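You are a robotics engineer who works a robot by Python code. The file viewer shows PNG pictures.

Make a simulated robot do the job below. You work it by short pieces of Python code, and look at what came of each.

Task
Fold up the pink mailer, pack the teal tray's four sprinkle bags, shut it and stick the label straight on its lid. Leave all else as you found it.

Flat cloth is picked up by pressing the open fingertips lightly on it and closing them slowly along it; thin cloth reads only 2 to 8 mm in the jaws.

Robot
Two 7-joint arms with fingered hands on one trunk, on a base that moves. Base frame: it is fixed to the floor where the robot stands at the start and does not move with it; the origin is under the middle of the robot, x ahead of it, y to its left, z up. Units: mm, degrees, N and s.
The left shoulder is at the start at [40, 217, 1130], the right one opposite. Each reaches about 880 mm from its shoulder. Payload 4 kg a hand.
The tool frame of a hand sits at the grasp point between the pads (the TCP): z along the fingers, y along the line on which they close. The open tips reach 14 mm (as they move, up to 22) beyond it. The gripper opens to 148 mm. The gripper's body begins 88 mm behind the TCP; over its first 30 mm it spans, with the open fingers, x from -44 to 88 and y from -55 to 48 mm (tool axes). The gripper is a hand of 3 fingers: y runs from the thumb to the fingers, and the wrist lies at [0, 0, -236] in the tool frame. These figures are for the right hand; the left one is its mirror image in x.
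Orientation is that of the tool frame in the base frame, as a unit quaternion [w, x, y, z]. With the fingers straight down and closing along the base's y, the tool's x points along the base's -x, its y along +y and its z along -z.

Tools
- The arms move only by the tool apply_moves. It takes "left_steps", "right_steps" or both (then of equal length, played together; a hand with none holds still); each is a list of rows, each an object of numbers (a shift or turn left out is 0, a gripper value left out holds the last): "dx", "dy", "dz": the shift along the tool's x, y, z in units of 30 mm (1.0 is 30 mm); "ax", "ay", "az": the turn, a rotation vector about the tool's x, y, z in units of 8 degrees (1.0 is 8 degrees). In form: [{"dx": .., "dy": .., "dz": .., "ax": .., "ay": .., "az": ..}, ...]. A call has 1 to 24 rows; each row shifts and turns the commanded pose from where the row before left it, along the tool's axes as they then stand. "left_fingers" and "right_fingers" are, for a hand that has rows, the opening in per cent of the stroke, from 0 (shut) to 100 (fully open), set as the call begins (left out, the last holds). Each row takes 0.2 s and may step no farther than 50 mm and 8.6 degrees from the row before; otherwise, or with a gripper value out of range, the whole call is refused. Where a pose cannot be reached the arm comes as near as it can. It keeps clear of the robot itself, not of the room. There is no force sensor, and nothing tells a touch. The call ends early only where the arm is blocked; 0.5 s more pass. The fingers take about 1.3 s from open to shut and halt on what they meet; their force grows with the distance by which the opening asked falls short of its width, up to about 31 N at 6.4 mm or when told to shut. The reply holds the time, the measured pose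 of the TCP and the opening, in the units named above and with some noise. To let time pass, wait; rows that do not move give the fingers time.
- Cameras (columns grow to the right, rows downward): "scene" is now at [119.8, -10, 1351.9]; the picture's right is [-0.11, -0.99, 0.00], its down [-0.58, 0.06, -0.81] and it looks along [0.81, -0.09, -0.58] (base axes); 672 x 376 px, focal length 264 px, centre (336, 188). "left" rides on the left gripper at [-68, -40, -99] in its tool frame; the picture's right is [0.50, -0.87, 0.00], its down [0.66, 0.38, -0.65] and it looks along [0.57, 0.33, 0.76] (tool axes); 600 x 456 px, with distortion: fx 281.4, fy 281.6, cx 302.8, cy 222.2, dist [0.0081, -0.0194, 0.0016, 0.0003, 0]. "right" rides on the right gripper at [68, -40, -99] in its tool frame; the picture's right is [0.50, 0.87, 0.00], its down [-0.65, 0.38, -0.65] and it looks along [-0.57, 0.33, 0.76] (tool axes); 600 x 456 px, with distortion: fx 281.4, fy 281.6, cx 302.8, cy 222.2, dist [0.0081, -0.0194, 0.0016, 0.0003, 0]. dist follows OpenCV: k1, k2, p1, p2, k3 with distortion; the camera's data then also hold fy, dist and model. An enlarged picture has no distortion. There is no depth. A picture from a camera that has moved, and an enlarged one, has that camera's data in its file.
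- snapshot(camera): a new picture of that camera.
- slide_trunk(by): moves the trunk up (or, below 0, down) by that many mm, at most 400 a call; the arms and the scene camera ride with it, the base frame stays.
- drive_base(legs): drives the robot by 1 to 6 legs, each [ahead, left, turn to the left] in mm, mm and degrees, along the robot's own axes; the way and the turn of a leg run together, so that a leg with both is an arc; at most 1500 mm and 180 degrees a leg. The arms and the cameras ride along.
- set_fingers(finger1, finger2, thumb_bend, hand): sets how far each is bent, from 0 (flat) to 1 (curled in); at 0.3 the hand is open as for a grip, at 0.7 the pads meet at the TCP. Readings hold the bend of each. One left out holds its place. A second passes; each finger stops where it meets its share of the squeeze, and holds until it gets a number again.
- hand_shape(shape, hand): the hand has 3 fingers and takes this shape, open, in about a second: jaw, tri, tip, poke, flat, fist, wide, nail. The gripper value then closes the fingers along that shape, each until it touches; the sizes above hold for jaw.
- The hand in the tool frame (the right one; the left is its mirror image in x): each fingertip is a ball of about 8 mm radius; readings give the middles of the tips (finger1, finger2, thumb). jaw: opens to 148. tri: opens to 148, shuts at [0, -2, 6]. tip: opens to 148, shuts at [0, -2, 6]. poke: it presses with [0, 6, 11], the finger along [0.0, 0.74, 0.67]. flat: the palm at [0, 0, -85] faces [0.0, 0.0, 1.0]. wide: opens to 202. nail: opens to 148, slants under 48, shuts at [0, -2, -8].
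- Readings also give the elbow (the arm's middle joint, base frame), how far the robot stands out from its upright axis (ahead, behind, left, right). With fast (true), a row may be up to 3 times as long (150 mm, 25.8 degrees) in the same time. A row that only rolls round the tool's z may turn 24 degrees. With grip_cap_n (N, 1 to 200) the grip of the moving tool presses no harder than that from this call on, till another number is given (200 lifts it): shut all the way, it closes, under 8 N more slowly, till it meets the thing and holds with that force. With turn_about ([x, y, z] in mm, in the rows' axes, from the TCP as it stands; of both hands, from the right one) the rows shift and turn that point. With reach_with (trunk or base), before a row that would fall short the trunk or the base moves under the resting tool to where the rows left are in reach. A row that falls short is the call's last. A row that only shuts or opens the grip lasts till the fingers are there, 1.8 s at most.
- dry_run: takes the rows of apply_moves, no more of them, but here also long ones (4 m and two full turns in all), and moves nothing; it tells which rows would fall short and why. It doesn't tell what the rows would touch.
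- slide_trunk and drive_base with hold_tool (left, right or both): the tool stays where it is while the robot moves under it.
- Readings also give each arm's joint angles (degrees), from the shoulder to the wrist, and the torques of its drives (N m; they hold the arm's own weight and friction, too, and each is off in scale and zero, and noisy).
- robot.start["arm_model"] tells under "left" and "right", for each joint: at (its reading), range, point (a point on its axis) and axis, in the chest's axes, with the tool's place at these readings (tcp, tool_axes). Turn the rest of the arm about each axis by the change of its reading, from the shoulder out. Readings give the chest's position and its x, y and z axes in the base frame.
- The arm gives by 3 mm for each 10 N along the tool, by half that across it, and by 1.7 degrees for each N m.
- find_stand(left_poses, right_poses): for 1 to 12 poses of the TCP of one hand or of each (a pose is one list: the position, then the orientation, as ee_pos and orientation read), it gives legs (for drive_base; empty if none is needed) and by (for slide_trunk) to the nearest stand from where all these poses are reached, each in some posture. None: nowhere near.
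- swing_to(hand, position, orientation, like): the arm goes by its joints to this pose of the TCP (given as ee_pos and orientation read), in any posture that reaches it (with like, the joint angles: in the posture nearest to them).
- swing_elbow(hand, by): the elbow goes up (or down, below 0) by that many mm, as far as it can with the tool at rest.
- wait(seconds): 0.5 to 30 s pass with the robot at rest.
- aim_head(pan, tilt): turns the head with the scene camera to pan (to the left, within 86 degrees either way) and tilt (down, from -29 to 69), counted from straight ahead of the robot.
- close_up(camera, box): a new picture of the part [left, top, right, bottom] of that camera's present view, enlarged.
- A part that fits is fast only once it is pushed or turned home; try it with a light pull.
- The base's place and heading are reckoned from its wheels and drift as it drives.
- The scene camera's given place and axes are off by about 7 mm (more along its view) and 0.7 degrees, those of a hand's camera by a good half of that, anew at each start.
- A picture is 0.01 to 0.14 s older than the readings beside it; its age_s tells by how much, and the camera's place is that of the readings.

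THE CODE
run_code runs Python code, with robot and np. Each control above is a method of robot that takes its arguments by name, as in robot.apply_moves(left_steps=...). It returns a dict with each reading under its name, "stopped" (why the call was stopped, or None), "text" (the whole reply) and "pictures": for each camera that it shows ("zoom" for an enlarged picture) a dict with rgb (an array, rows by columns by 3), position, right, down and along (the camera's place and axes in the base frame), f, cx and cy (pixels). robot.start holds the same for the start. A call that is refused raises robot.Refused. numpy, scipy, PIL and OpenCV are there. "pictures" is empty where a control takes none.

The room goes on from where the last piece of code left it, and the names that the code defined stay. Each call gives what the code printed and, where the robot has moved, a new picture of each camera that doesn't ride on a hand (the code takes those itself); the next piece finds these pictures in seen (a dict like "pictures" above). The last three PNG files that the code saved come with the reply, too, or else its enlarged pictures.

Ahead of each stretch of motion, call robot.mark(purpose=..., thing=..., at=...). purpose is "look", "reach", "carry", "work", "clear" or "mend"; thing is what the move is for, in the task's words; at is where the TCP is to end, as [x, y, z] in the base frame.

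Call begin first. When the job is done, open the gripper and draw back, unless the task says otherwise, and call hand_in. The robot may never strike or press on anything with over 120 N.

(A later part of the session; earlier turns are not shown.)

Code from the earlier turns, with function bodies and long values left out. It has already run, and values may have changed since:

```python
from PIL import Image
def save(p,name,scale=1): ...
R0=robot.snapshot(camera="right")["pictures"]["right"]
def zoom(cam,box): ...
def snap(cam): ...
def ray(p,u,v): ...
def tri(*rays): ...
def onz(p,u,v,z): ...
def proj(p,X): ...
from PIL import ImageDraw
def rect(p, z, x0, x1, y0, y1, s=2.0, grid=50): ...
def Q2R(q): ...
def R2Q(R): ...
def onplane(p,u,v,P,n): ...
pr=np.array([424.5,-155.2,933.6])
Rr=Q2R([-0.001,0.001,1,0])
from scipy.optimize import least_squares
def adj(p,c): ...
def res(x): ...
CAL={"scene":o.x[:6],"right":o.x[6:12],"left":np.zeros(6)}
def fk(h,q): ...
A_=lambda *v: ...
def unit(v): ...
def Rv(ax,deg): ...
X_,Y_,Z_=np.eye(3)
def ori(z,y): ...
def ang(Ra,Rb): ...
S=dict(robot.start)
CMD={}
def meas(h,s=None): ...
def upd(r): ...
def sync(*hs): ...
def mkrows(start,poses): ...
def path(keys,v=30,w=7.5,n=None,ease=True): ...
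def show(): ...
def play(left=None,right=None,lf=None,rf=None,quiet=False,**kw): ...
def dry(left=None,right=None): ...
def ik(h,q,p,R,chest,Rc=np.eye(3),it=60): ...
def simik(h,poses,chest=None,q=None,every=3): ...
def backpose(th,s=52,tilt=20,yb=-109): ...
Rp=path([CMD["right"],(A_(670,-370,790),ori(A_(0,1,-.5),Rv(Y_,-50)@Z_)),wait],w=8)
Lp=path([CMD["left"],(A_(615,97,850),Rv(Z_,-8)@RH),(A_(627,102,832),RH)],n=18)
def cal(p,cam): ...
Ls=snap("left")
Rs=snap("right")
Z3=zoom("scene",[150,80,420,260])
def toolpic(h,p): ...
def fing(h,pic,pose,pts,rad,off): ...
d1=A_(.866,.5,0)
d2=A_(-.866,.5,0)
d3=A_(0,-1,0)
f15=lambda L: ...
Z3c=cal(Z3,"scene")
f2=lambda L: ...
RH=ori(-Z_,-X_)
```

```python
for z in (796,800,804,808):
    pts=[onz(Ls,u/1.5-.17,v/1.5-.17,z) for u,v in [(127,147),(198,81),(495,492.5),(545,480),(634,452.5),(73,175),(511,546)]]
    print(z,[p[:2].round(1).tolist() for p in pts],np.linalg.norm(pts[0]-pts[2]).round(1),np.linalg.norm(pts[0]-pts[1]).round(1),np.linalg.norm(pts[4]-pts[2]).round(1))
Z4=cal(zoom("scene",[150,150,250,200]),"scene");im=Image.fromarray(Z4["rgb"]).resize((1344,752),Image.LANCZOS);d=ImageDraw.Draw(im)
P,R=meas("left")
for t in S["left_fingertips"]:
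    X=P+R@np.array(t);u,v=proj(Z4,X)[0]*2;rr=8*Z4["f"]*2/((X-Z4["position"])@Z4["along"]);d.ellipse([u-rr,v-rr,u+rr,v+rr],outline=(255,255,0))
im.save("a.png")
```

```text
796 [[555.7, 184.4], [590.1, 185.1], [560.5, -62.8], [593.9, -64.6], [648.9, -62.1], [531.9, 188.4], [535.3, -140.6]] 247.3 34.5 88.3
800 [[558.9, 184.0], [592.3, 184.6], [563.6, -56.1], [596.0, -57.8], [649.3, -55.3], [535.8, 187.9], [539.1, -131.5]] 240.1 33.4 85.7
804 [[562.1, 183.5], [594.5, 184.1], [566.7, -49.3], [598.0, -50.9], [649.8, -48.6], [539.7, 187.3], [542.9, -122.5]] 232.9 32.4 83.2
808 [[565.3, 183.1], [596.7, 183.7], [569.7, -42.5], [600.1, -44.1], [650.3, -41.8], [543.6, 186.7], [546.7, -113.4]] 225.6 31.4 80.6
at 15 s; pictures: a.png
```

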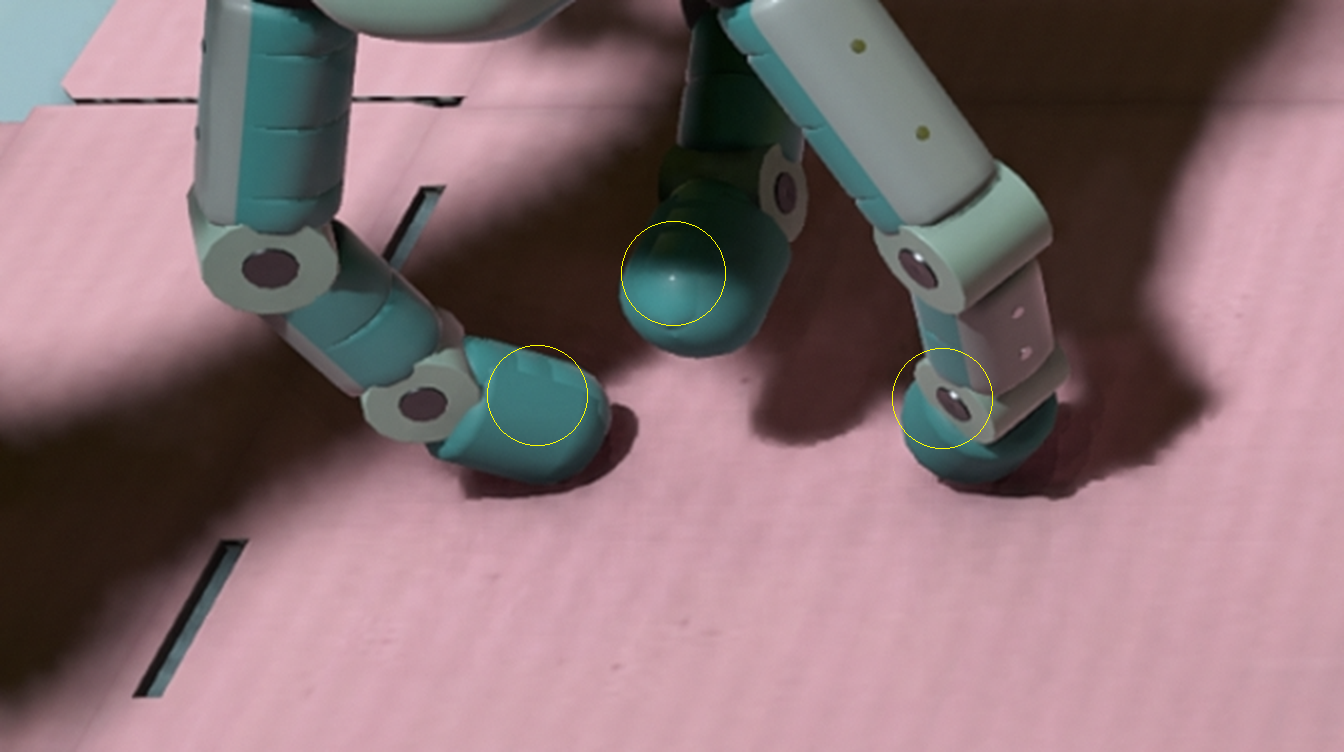

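```python
ZB=802.
Bc=A_(547,-168,ZB)
def backpose(th,s=47,tilt=25,yb=-108,nn=22):
    t=np.radians(th);u=A_(np.cos(t),0,np.sin(t));n=A_(-np.sin(t),0,np.cos(t))
    p=Bc+A_(79,yb,0)+s*u-nn*n
    z=np.cos(np.radians(tilt))*Y_+np.sin(np.radians(tilt))*n
    return p,ori(z,n)
pL=CMD["left"][0]+A_(-76,-235,0)
Lp=path([CMD["left"],(pL,RH)],v=18)
b0=backpose(0)
Rp=path([CMD["right"],(A_(678,-318,745),Rv(Y_,8)@CMD["right"][1]),(b0[0]+A_(0,-22,-25),b0[1]),(b0[0]+A_(0,-14,-17),b0[1])],n=len(Lp)-2)
print(len(Lp))
dry(Lp,Rp+[backpose(t) for t in range(0,130,12)])
simik("right",Rp+[backpose(t) for t in range(0,130,8)]);
```

```text
15
every row is in reach
left fingertips at the last pose, as now bent (base frame): [[539.0, -100.0, 806.0], [538.0, -165.0, 806.0], [537.0, -133.0, 835.0]]
right fingertips at the last pose, as now bent (base frame): [[619.0, -274.0, 843.0], [612.0, -274.0, 858.0], [627.0, -268.0, 857.0]]
0 [ 678. -320.  752.] [ 46.  23. -43.  34. -62. 116. -27.] e 0 0 elbow [ 421. -527.  787.] wrist [ 675. -542.  672.]
3 [ 677. -315.  745.] [ 45.  22. -44.  33. -60. 115. -12.] e 0 0 elbow [ 419. -524.  783.] wrist [ 671. -535.  663.]
6 [ 675. -311.  747.] [ 46.  21. -47.  30. -59. 118.   1.] e 0 0 elbow [ 425. -516.  785.] wrist [ 673. -529.  658.]
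9 [ 674. -305.  751.] [ 47.  20. -48.  30. -57. 119.  16.] e 0 0 elbow [ 426. -511.  785.] wrist [ 673. -521.  655.]
12 [ 673. -290.  763.] [ 45.  21. -47.  37. -53. 112.  32.] e 0 0 elbow [ 419. -516.  778.] wrist [ 673. -504.  663.]
15 [ 677. -276.  794.] [ 51.  18. -49.  31. -60. 121.  14.] e 0 0 elbow [ 447. -496.  805.] wrist [ 705. -490.  698.]
18 [ 676. -276.  815.] [ 63.  12. -62.  11. -77. 150. -31.] e 1 0 elbow [ 486. -453.  857.] wrist [ 738. -490.  740.]
21 [ 666. -276.  835.] [ 65.  15. -60.  20. -83. 146. -46.] e 0 0 elbow [ 490. -475.  874.] wrist [ 756. -490.  791.]
24 [ 650. -276.  848.] [ 62.  23. -51.  43. -83. 129. -46.] e 0 0 elbow [ 473. -524.  868.] wrist [ 749. -490.  845.]
27 [ 629. -276.  854.] [ 59.  28. -45.  62. -85. 117. -50.] e 0 0 elbow [ 453. -560.  859.] wrist [ 721. -490.  891.]
29 [ 614. -276.  853.] [ 56.  32. -41.  74. -88. 110. -53.] e 0 0 elbow [ 436. -581.  851.] wrist [ 693. -490.  914.]
at 15 s; pictures: scene
```

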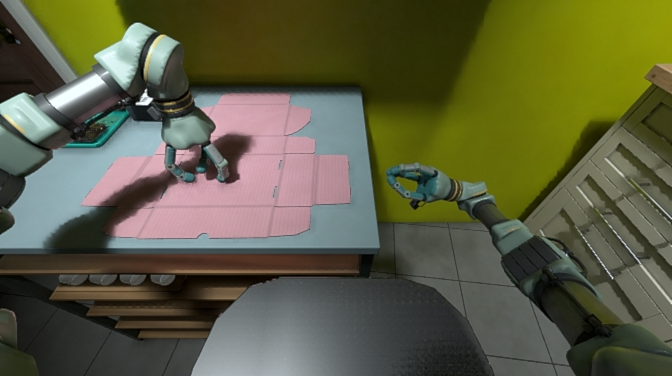

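```python
Bc=A_(532,-168,ZB)
pL=CMD["left"][0]+A_(-91,-235,0)
Lp=path([CMD["left"],(pL,RH)],v=18)
b0=backpose(0,tilt=22)
Rp=path([CMD["right"],(A_(675,-318,745),Rv(Y_,8)@CMD["right"][1]),(b0[0]+A_(0,-22,-25),b0[1]),(b0[0]+A_(0,-14,-17),b0[1])],n=len(Lp)-2)
robot.mark(purpose="work",thing="pink mailer",at=pL.tolist())
play(Lp,Rp)
print(S["left_fingertips"],S["left_joint torques"])
Z5=cal(zoom("scene",[170,90,490,280]),"scene")
rect(Z5,800,340,940,-470,150,2).save("a.png");save(snap("right"),"b.png",1.5)
```

```text
left at [ 544.8 -132.9  816.8] err [4.8 1.1 4.8] rot err 0.5 open 30.1 q [  84.   21.  -74.  112. -139.  133.   41.]
right at [ 660.7 -288.5  762.4] err [ 2.7  1.5 -0.6] rot err 0.2 open 2.2 q [ 42.  26. -47.  50. -49. 101.  39.]
[[-32.8, 17.5, 5.3], [28.5, 16.6, 5.4], [-0.1, 21.8, -25.0]] [14.62, -1.01, 3.16, 0.36, 0.11, -0.52, 0.11]
at 20 s; pictures: scene, a.png, b.png
```

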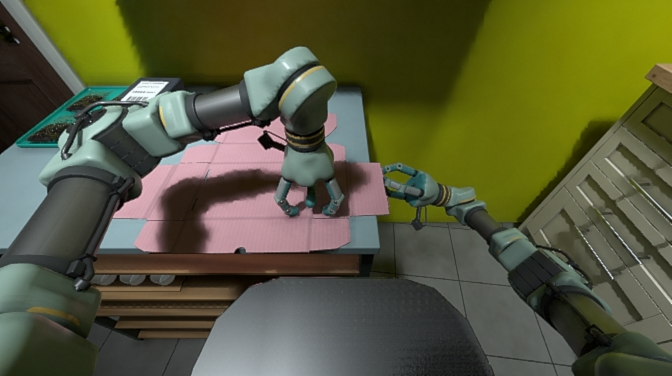

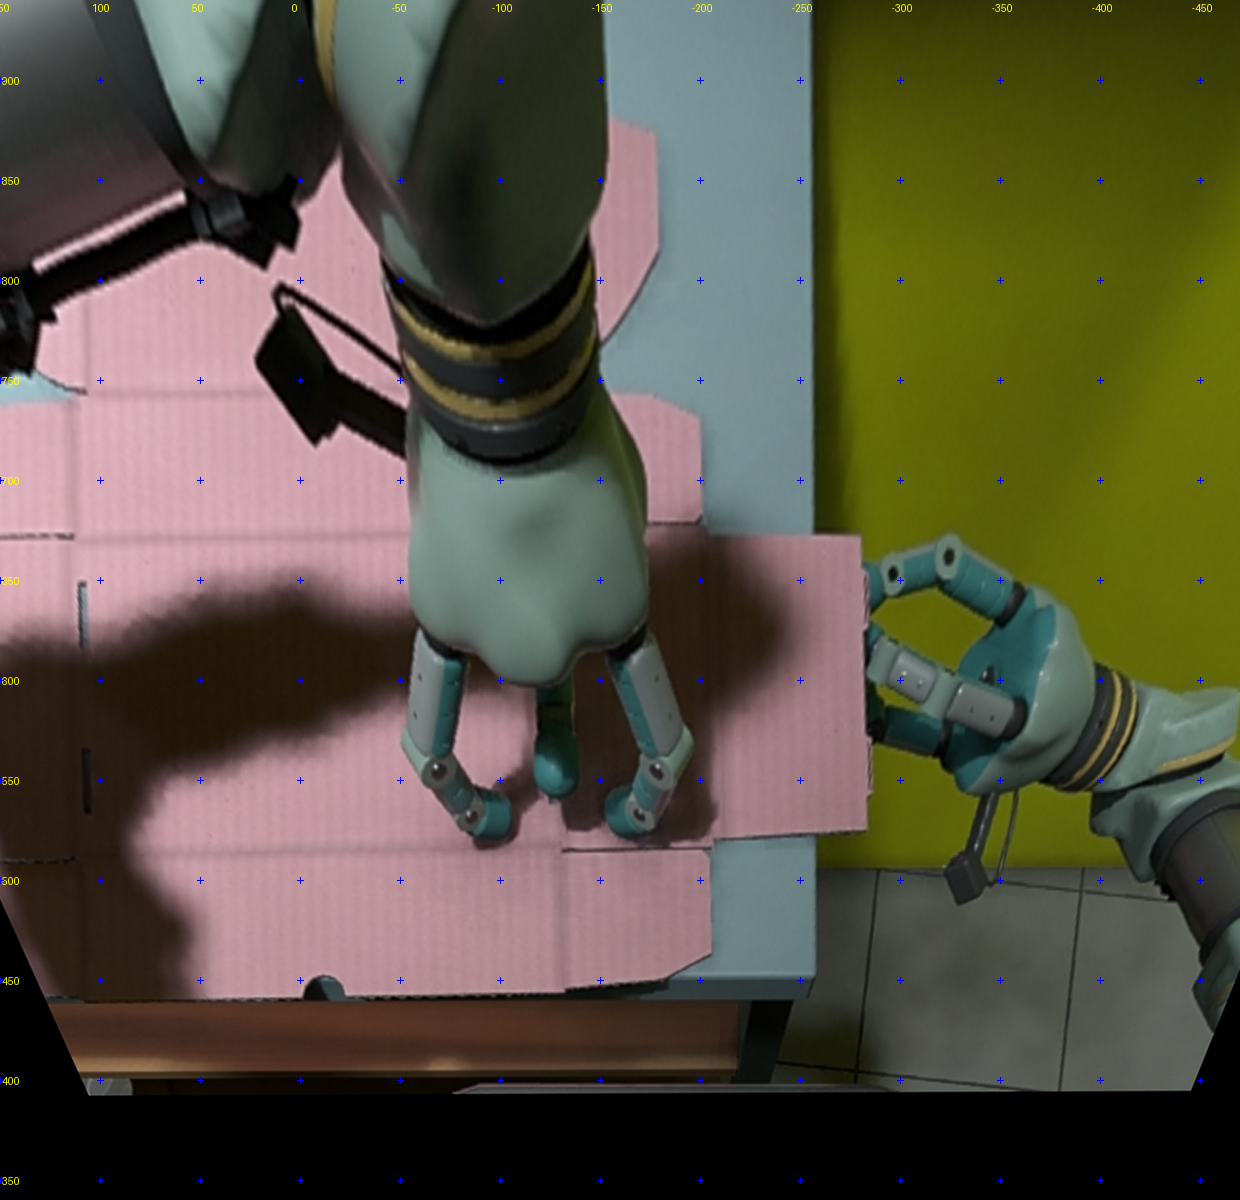

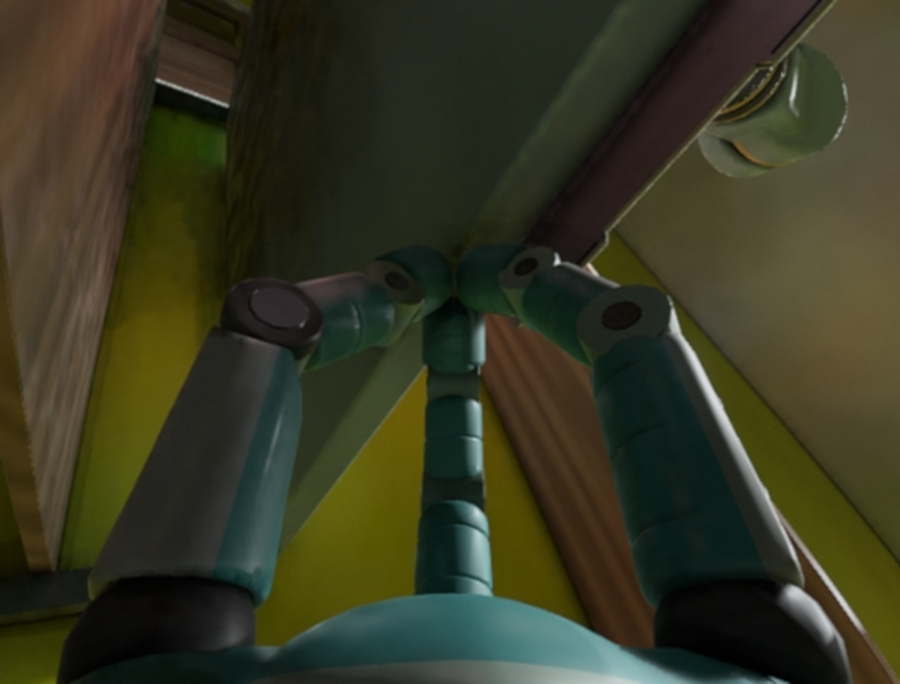

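```python
RS=ori(Y_,Z_)
offR=meas("right")[0]-CMD["right"][0];print(offR)
robot.mark(purpose="mend",thing="pink mailer",at=[600,-278,803])
Lp=path([CMD["left"],(CMD["left"][0]+A_(0,0,22),RH)],n=3)
Rp=path([CMD["right"],(A_(645,-315,760),Rv(X_,-6)@CMD["right"][1])],n=2,ease=False)
play(Lp[:2],Rp,quiet=True)
Rp=path([CMD["right"],(A_(605,-318,801),RS),(A_(598,-300,803),RS)],n=6)
play(Lp[2:],Rp,rf=45)
print(S["right_fingertips"])
Rs=snap("right");save(Rs,"b.png",1.5)
Z5=cal(zoom("scene",[300,130,480,250]),"scene");save(Z5,"c.png",1.5)
rect(Z5,800,440,740,-420,-100,3).save("a.png")
```

```text
[ 2.7  1.5 -0.6]
left at [ 540.8 -134.6  833.9] err [ 0.8 -0.6 -0.1] rot err 0.6 open 27.4 q [  86.   21.  -73.  111. -138.  134.   41.]
right at [ 597.5 -303.3  802.2] err [-0.5 -3.3 -0.8] rot err 0.2 open 65.8 q [ 38.  47. -47.  90. -52.  70.  72.]
[[35.8, 21.4, 5.8], [-35.2, 19.9, 5.6], [-0.3, -41.5, 6.2]]
at 23 s; pictures: scene, b.png, c.png, a.png
```

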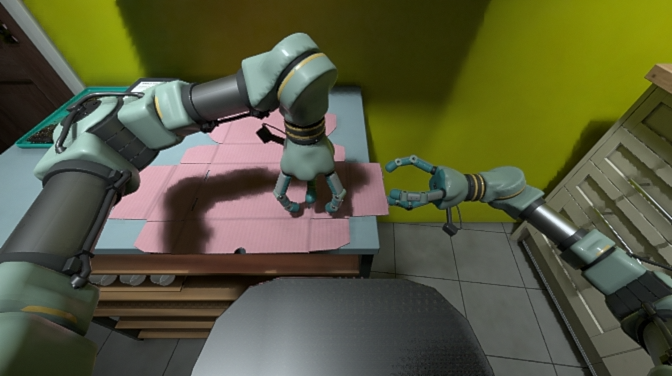

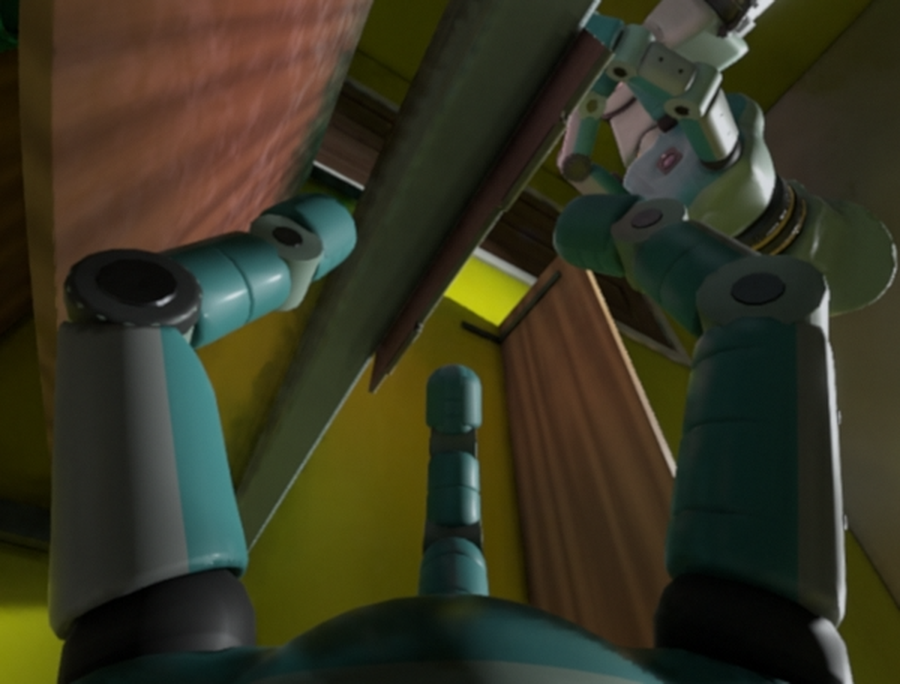

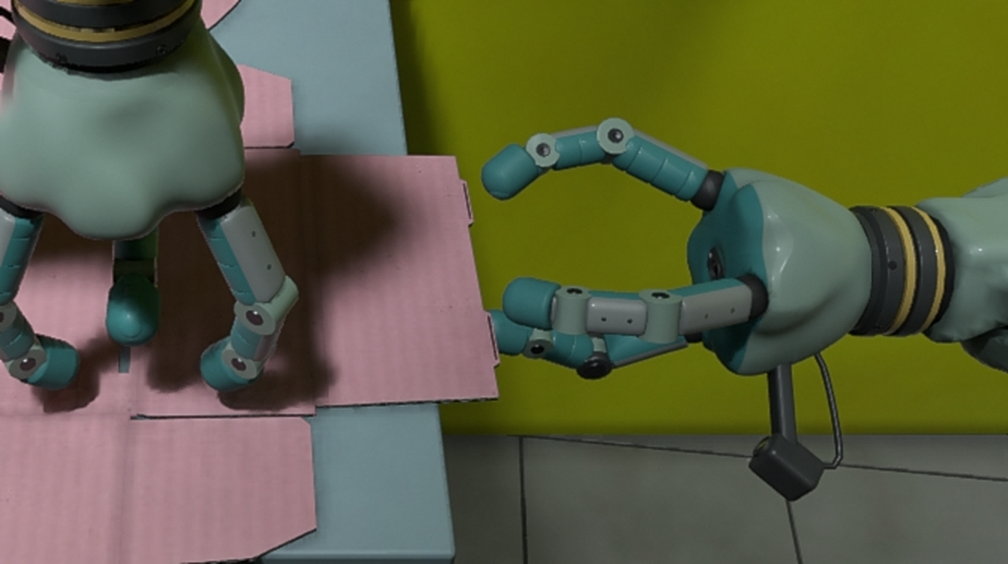

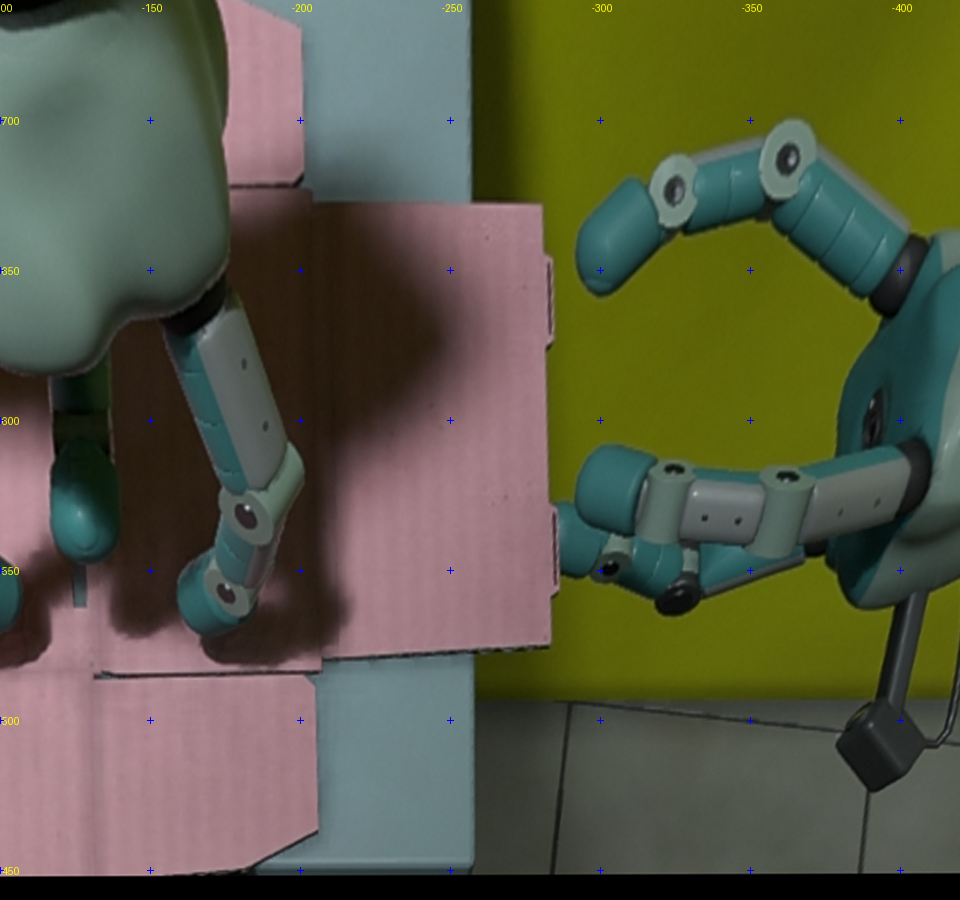

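```python
robot.mark(purpose="reach",thing="pink mailer",at=[598,-276,803])
play(right=path([CMD["right"],(A_(598,-275,803),RS)],n=3))
play(right=[CMD["right"]],rf=0,grip_cap_n=20)
print(S["right_fingertips"])
save(zoom("scene",[300,130,480,250]),"c.png",1.5)
```

```text
left at [ 540.8 -134.4  833.8] err [ 0.8 -0.4 -0.2] rot err 0.6 open 26.4 q [  86.   21.  -73.  111. -138.  134.   41.]
right at [ 597.8 -277.7  802.7] err [-0.2 -2.7 -0.3] rot err 0.3 open 65.8 q [ 39.  45. -48.  92. -53.  66.  75.]
left at [ 540.7 -134.3  833.8] err [ 0.7 -0.3 -0.2] rot err 0.6 open 27.7 q [  86.   21.  -73.  111. -138.  134.   41.]
right at [ 598.  -277.4  802.7] err [ 0.  -2.4 -0.3] rot err 0.2 open 4.5 q [ 39.  45. -48.  92. -53.  66.  75.]
[[11.4, 6.6, 4.3], [-5.6, 6.5, 7.3], [0.3, -9.1, 5.9]]
at 27 s; pictures: scene, c.png
```

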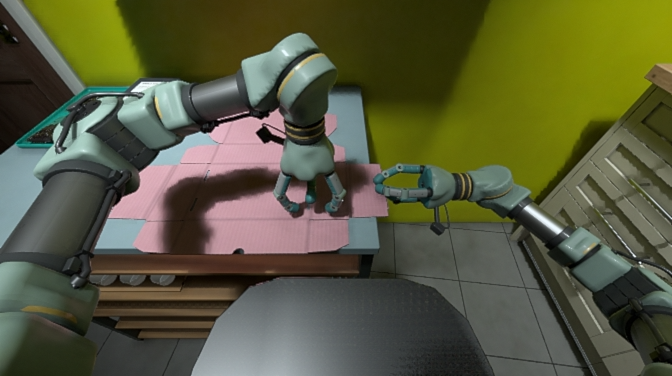

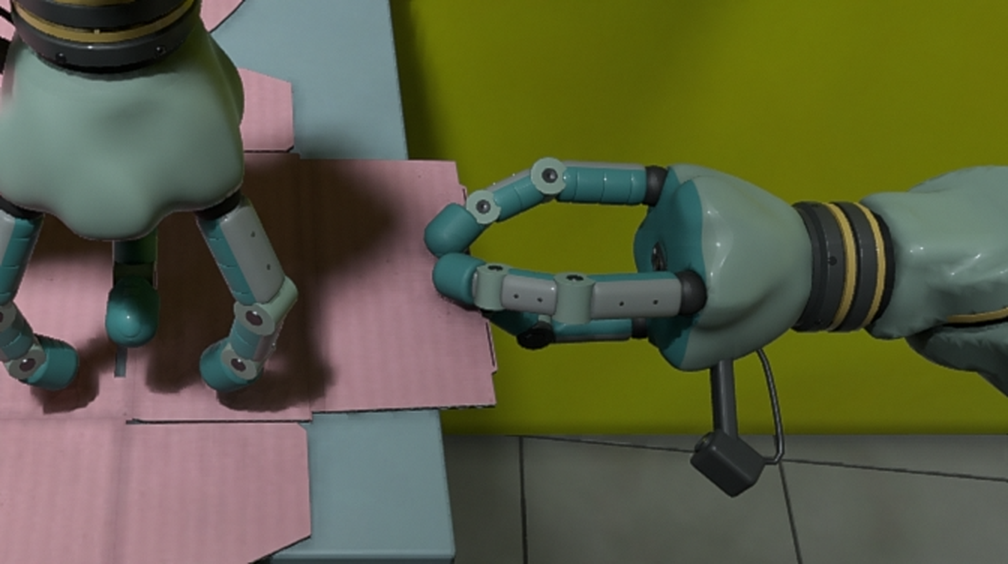

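```python
tg=CMD["right"][0]+A_(-59,-163,0)
robot.mark(purpose="carry",thing="pink mailer",at=tg.tolist())
play(right=path([CMD["right"],(tg,Rv(Z_,-0.7)@RS)],v=20))
Z5=cal(zoom("scene",[170,110,520,300]),"scene")
rect(Z5,800,340,940,-470,150,2).save("a.png")
```

```text
left at [ 540.9 -134.3  833.7] err [ 0.9 -0.3 -0.3] rot err 0.6 open 28.2 q [  86.   21.  -73.  111. -138.  134.   41.]
right at [ 539.2 -438.1  802.8] err [ 0.2 -0.1 -0.2] rot err 0.3 open 3.1 q [ 28.  64. -41.  89. -46.  87.  55.]
at 29 s; pictures: scene, a.png
```

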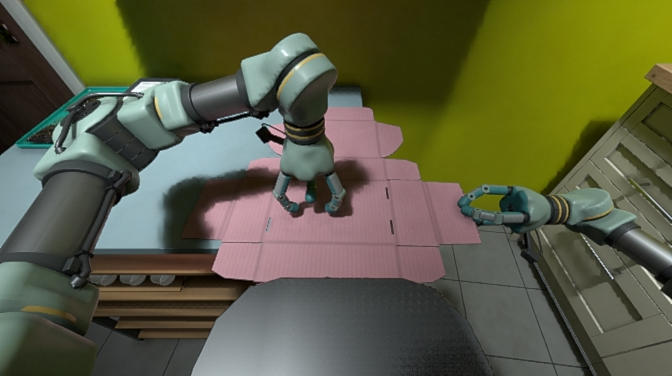

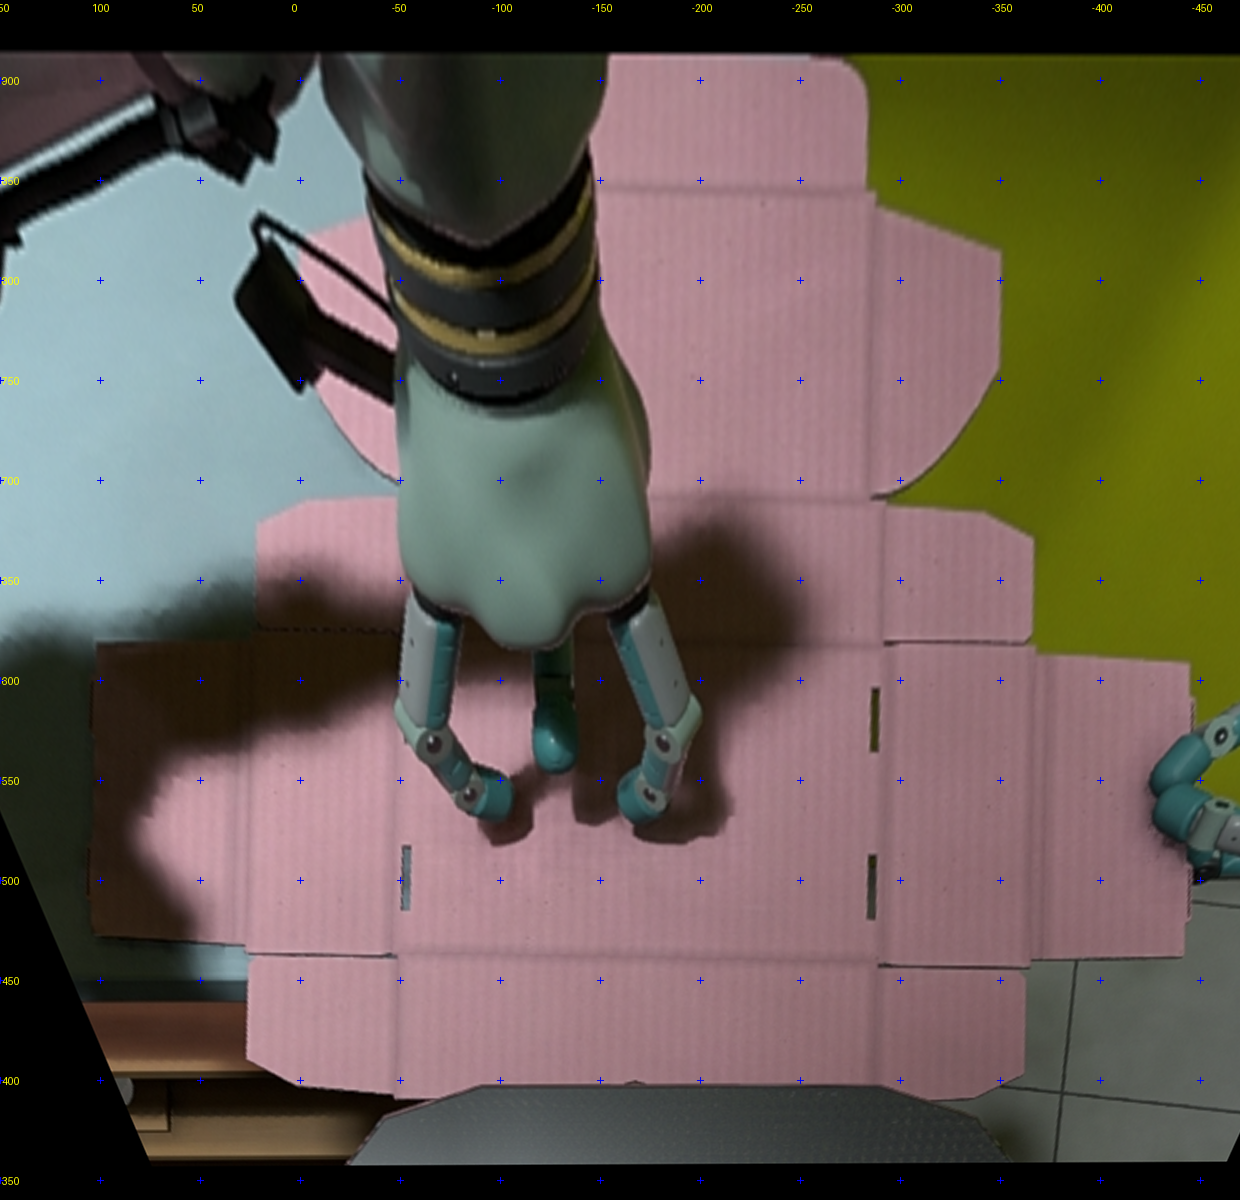

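```python
Bc=A_(540,-170,801);RB=Rv(Z_,-1.0)
def W(x,y,z): return Bc+RB@A_(x,y,z)
def backpose(th,s=47,tilt=22,yb=-107,nn=21):
    t=np.radians(th);u=A_(np.cos(t),0,np.sin(t));n=A_(-np.sin(t),0,np.cos(t))
    p=A_(79,yb,0)+s*u-nn*n
    z=np.cos(np.radians(tilt))*Y_+np.sin(np.radians(tilt))*n
    return W(*p),RB@ori(z,n)
robot.mark(purpose="reach",thing="pink mailer",at=[548,-135,811])
play(left=[(A_(545,-135,823),RH),(A_(547,-135,815),RH),(A_(547,-135,811),RH)],quiet=True)
b0=backpose(0)
robot.mark(purpose="reach",thing="pink mailer",at=b0[0].tolist())
p0,R0_=CMD["right"]
play(right=[(p0+A_(0,-1,0),R0_),(p0+A_(2,-14,0),R0_),(p0+A_(8,-32,-2),R0_)],rf=22,quiet=True,grip_cap_n=200)
play(right=path([CMD["right"],(A_(590,-468,766),Rv(X_,10)@R0_),(A_(650,-420,755),b0[1])],v=35,ease=False),quiet=True)
play(right=path([CMD["right"],(b0[0]+A_(0,-60,-20),b0[1]),(b0[0]+A_(0,-4,-10),b0[1])],v=35),rf=0)
print(S["left_fingertips"],S["left_joint torques"],S["right_fingertips"])
Z5=cal(zoom("scene",[170,110,520,300]),"scene")
rect(Z5,800,340,940,-470,150,2).save("a.png");save(snap("right"),"b.png",1.5)
```

```text
left at [ 548.9 -134.9  818. ] err [1.9 0.1 7. ] rot err 0.7 open 25.6 q [  84.   21.  -74.  110. -138.  132.   40.]
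right at [ 663.  -285.9  770. ] err [-1.1 -2.7  0. ] rot err 0.2 open 0.2 q [ 40.  26. -44.  53. -50.  98.  42.]
[[-31.1, 18.8, 4.9], [33.0, 18.6, 5.2], [-0.2, 20.6, -21.2]] [13.14, 1.3, 0.82, -0.2, -0.66, -0.29, 0.05] [[5.6, 3.2, 4.8], [-3.8, 3.1, 6.1], [0.4, -5.2, 5.0]]
at 37 s; pictures: scene, a.png, b.png
```

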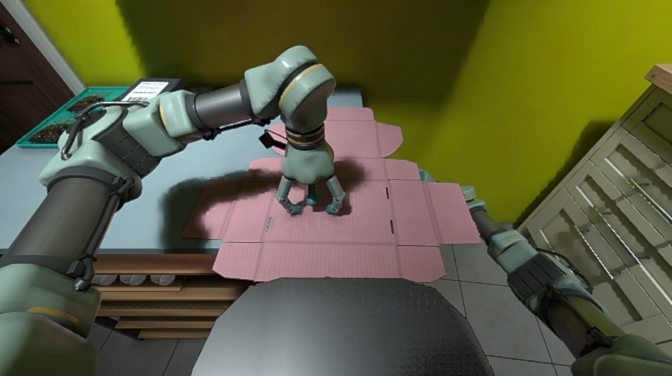

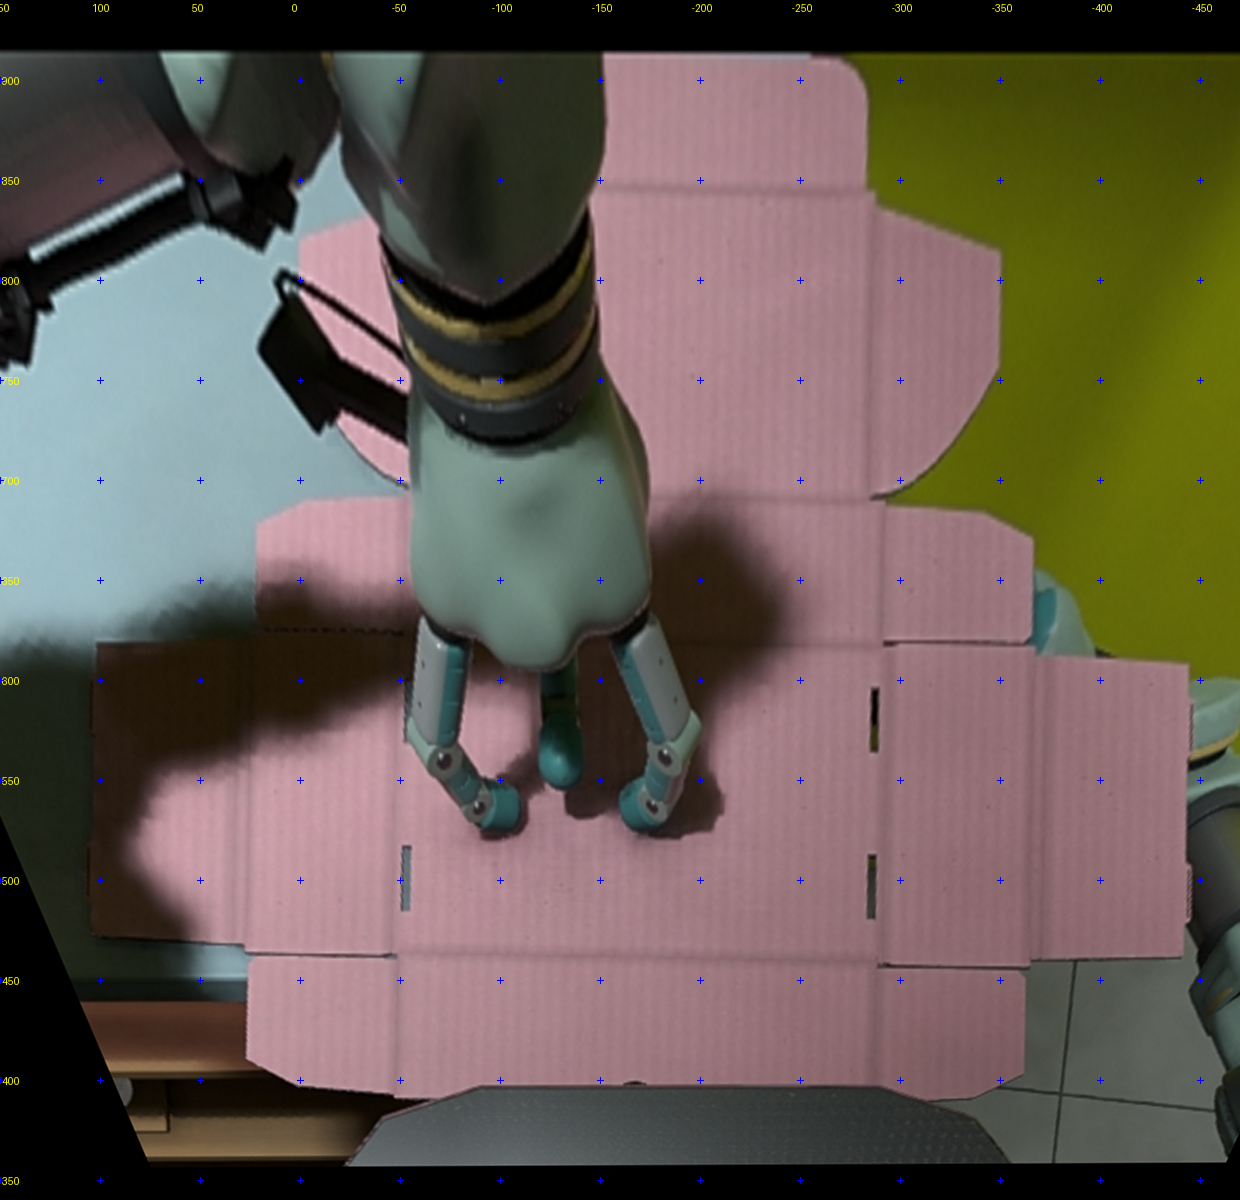

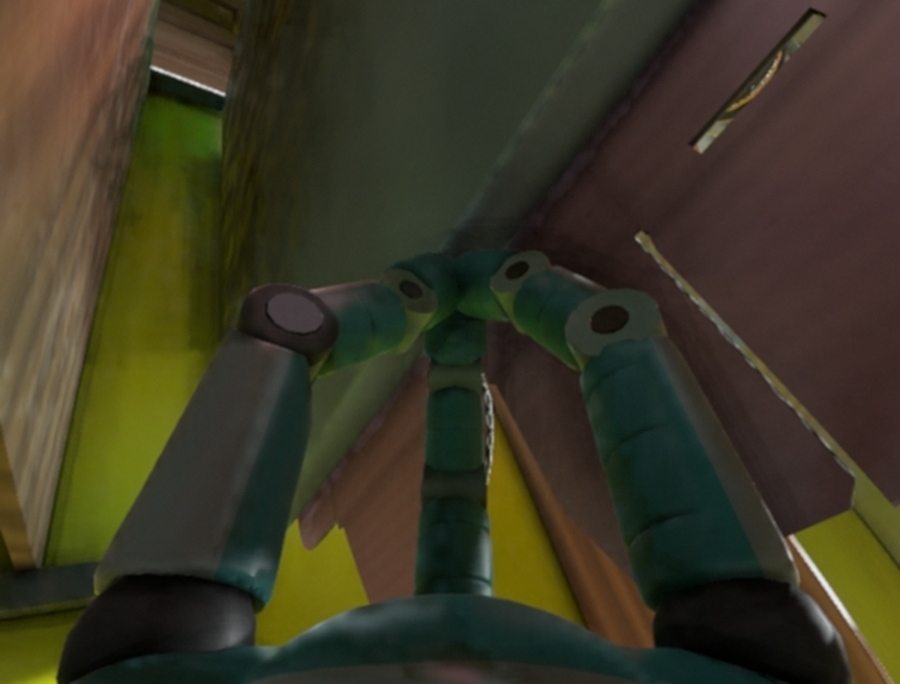

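```python
def backpose(th,s=52,tilt=22,yb=-106,nn=18):
    t=np.radians(th);u=A_(np.cos(t),0,np.sin(t));n=A_(-np.sin(t),0,np.cos(t))
    p=A_(79,yb,0)+s*u-nn*n
    z=np.cos(np.radians(tilt))*Y_+np.sin(np.radians(tilt))*n
    return W(*p),RB@ori(z,n)
piv=A_(0,20,7);C0=CMD["left"][0]+RH@piv
def leanpose(a):
    R=Rv(Y_,-a)@RH
    return C0+A_(-np.radians(a)*10,0,0)-R@piv,R
print(leanpose(42)[1][:,2])
ths=np.arange(0,71,7.)
Rp=[backpose(t) for t in ths];Lp=[leanpose(a) for a in np.clip(np.linspace(-15,36,len(ths)),0,99)]
r=dry(Lp+[leanpose(42)],Rp+[backpose(t) for t in (85,100,115,125)])
if "every row" in r["text"]:
    robot.mark(purpose="work",thing="pink mailer's back wall",at=Rp[-1][0].tolist())
    play(Lp,Rp)
    print(S["left_fingertips"],S["left_joint torques"],S["right_joint torques"])
    save(snap("right"),"b.png",1.5);save(snap("left"),"a.png",1.5);save(zoom("scene",[170,40,520,300]),"c.png",2)
```

```text
[ 0.7  0.  -0.7]
every row is in reach
left fingertips at the last pose, as now bent (base frame): [[521.0, -103.0, 805.0], [522.0, -167.0, 805.0], [502.0, -134.0, 823.0]]
right fingertips at the last pose, as now bent (base frame): [[602.0, -274.0, 848.0], [596.0, -273.0, 855.0], [605.0, -272.0, 856.0]]
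left at [ 533.8 -133.9  826.1] err [1.  1.1 4.7] rot err 0.3 open 29.0 q [ 101.   18.  -99.  141. -160.  121.   81.]
right at [ 651.7 -279.7  844.7] err [-0.1 -1.7  1. ] rot err 0.3 open 0.2 q [ 57.  26. -48.  50. -72. 118. -22.]
[[-30.1, 16.4, 4.3], [31.9, 14.6, 6.6], [1.1, 22.2, -26.2]] [13.15, 1.03, 1.23, -1.25, 0.01, -0.02, 0.02] [19.12, 1.32, 4.8, 3.48, 1.08, 0.53, -0.17]
at 39 s; pictures: scene, b.png, a.png, c.png
```

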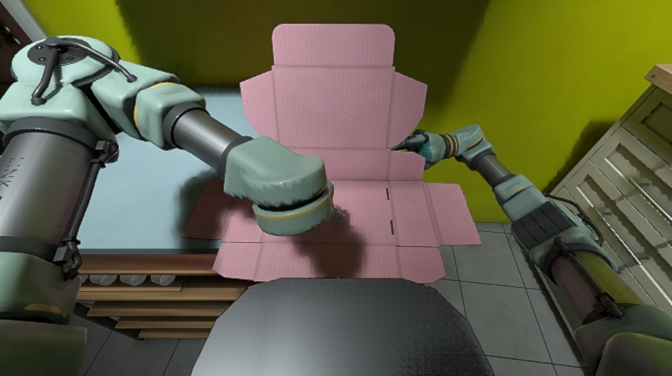

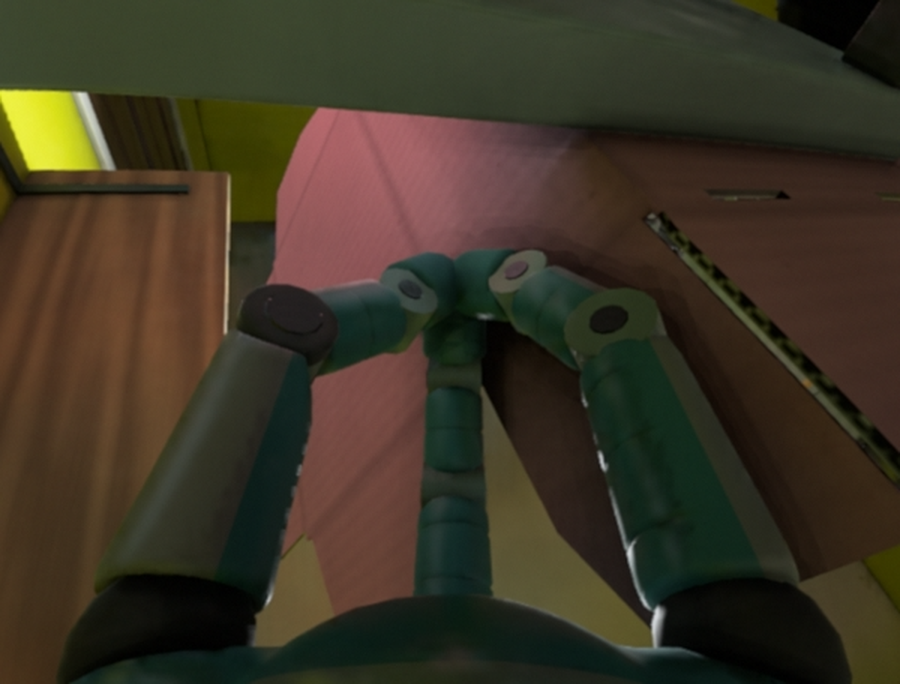

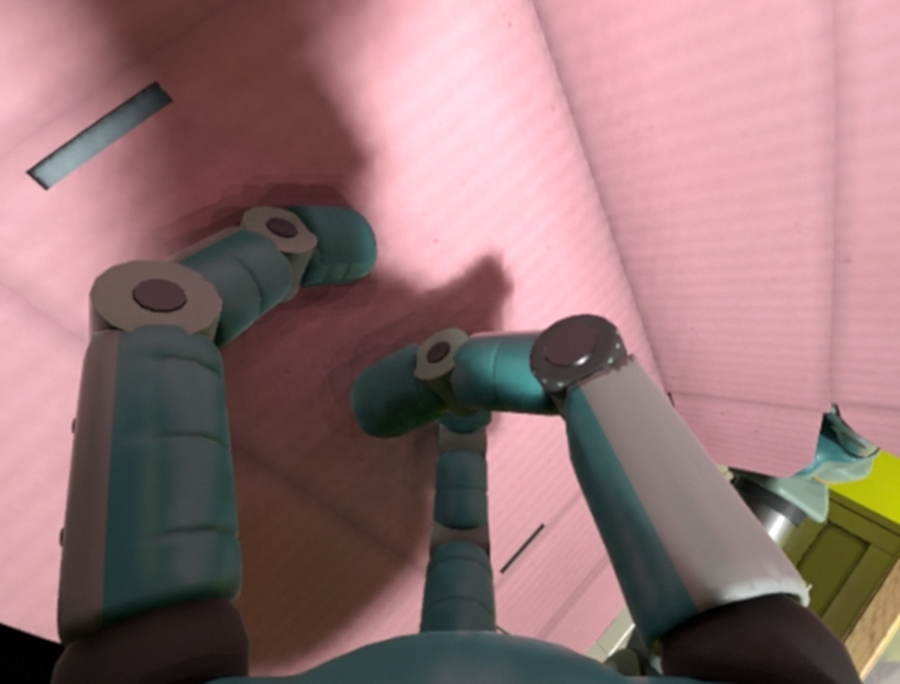

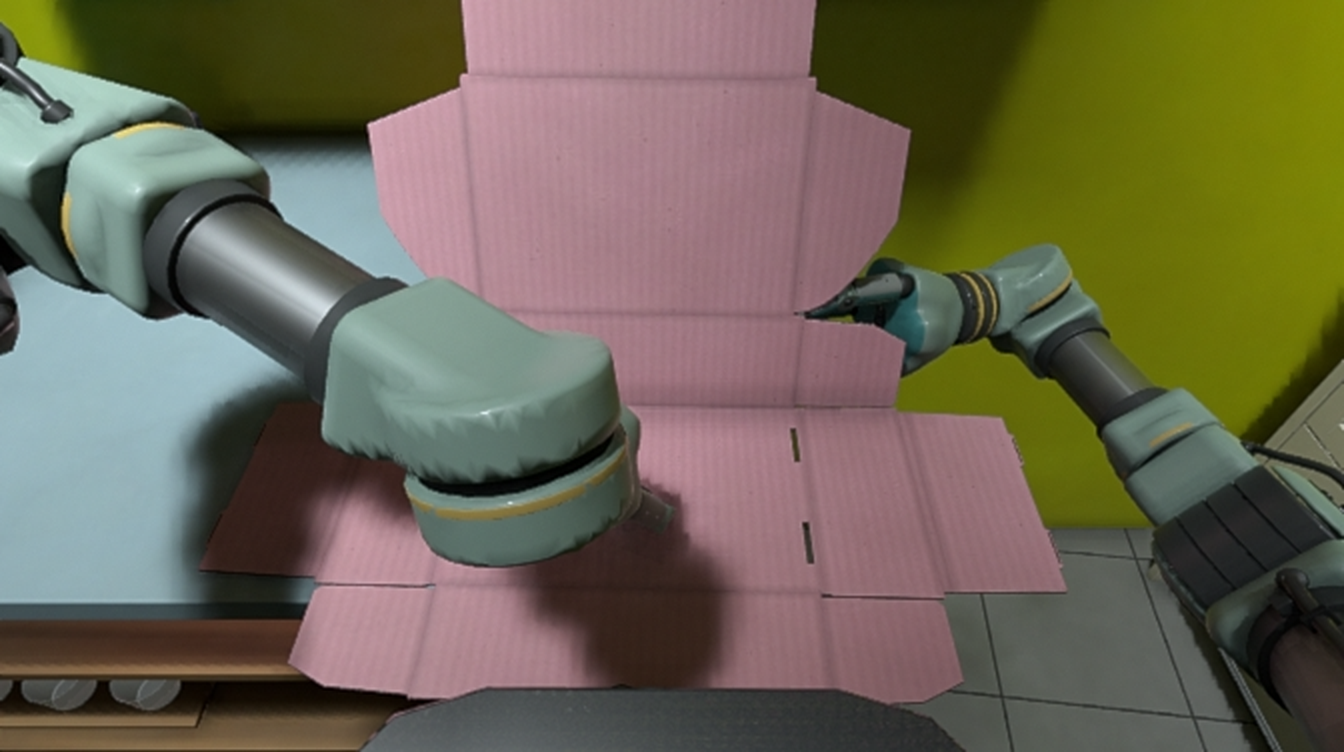

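```python
HX,HY=79.3,120.7
def T_(R=np.eye(3),p=(0,0,0)):
    T=np.eye(4);T[:3,:3]=R;T[:3,3]=p;return T
def hinge(p,ax,a):
    R=Rv(ax,a);p=np.array(p,float);return T_(R,p-R@p)
def panels(a):
    g=lambda k:a.get(k,0.)
    B=T_(RB,Bc);out={}
    out["base"]=(B,[(-HX,-HY),(HX,-HY),(HX,HY),(-HX,HY)])
    Tf=B@hinge((-HX,0,0),Y_,g("front"));out["front"]=(Tf,[(-HX,-120),(-HX-73.5,-120),(-HX-73.5,120),(-HX,120)])
    Tb=B@hinge((HX,0,0),-Y_,g("back"));out["back"]=(Tb,[(HX,-120),(HX+73,-120),(HX+73,120),(HX,120)])
    Tl=Tb@hinge((HX+73,0,0),-Y_,g("lid"));x0=HX+73;x1=x0+154
    out["lid"]=(Tl,[(x0,-111.5),(x1,-111.5),(x1,111.5),(x0,111.5)])
    Tt=Tl@hinge((x1,0,0),-Y_,g("tuck"))
    out["tuck"]=(Tt,[(x1,-107.5),(x1+50,-107.5),(x1+63,-102),(x1+68,-89),(x1+68,89),(x1+63,102),(x1+50,107.5),(x1,107.5)])
    for s,n in ((1,"L"),(-1,"R")):
        out["fe"+n]=(Tf@hinge((0,s*120,0),s*X_,g("fe"+n)),[(-HX-2,s*120),(-HX-2,s*192),(-HX-5,s*195),(-HX-55,s*195),(-HX-68,s*170),(-HX-72,s*120)])
        out["be"+n]=(Tb@hinge((0,s*120,0),s*X_,g("be"+n)),[(HX+2,s*120),(HX+2,s*192),(HX+5,s*195),(HX+55,s*195),(HX+68,s*170),(HX+72,s*120)])
        out["d"+n]=(Tl@hinge((0,s*111.5,0),s*X_,g("d"+n)),[(x0+1,s*111.5),(x0+5,s*128),(x0+17,s*143),(x0+38,s*159),(x0+66,s*175.5),(x0+125,s*175.5),(x0+147,s*111.5)])
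        To=B@hinge((0,s*121.5,0),s*X_,g("o"+n));out["o"+n]=(To,[(-81,s*121.5),(-81,s*197),(81,s*197),(81,s*121.5)])
        Ts=To@hinge((0,s*197,0),s*X_,g("i"+n)/2);Ti=Ts@hinge((0,s*203,0),s*X_,g("i"+n)/2)
        out["i"+n]=(Ti,[(-77,s*203),(-73.5,s*274.5),(73.5,s*274.5),(77,s*203)])
    return out
def ppt(a,name,x,y,z=0):
    return (panels(a)[name][0]@A_(x,y,z,1))[:3]
def overlay(p,a,name,scale=2,only=None):
    im=Image.fromarray(p["rgb"]);im=im.resize((int(im.width*scale),int(im.height*scale)),Image.LANCZOS);d=ImageDraw.Draw(im)
    for k,(T,poly) in panels(a).items():
        if only and k not in only: continue
        P=np.array([(T@A_(x,y,0,1))[:3] for x,y in poly+poly[:1]])
        P=np.concatenate([np.linspace(P[i],P[i+1],8) for i in range(len(P)-1)])
        ok=((P-p["position"])@p["along"])>25
        q=(proj(p,P)+.5)*scale
        for i in range(len(q)-1):
            if ok[i] and ok[i+1] and np.abs(q[i:i+2]).max()<3000: d.line([tuple(q[i]),tuple(q[i+1])],fill=(0,0,255),width=1)
    im.save(name)
def fit(a,keys,obs):
    # obs: (pic, scale, panel, x, y, u, v)
    def f(x):
        b=dict(a);b.update(zip(keys,x))
        return np.concatenate([(proj(p,ppt(b,n,px,py))[0]+.5)*sc-(u,v) for p,sc,n,px,py,u,v in obs])
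    o=least_squares(f,[a.get(k,0.) for k in keys]);a.update(zip(keys,map(float,o.x)));print({k:round(a[k],1) for k in keys},o.fun)
AN={"back":70}
ths=np.arange(77,113,7.)
Rp=[backpose(t) for t in ths];Lp=[leanpose(a) for a in (39,41,41,41,41,41)]
robot.mark(purpose="work",thing="pink mailer's back wall",at=Rp[-1][0].tolist())
play(Lp,Rp)
Za=cal(zoom("scene",[170,20,520,300]),"scene");overlay(Za,{"back":112},"a.png")
play(right=[backpose(t) for t in (105,97,89,81)])
Zb=cal(zoom("scene",[170,0,520,300]),"scene");overlay(Zb,{"back":90},"b.png");save(snap("right"),"c.png",1.5)
```

```text
left at [ 531.5 -134.7  825.6] err [1.2 0.3 3.2] rot err 0.1 open 25.3 q [ 105.   14. -107.  144. -165.  120.   90.]
right at [ 614.9 -280.6  856.9] err [ 0.6 -3.3  0.9] rot err 0.3 open 0.2 q [ 55.  34. -44.  74. -78. 106. -42.]
left at [ 531.5 -134.7  825.6] err [1.2 0.3 3.2] rot err 0.1 open 25.3 q [ 105.   14. -107.  144. -165.  120.   90.]
right at [ 641.4 -280.1  848.4] err [-1.6 -2.3 -1.1] rot err 0.2 open 0.2 q [ 57.  28. -48.  55. -73. 116. -28.]
at 43 s; pictures: scene, a.png, b.png, c.png
```

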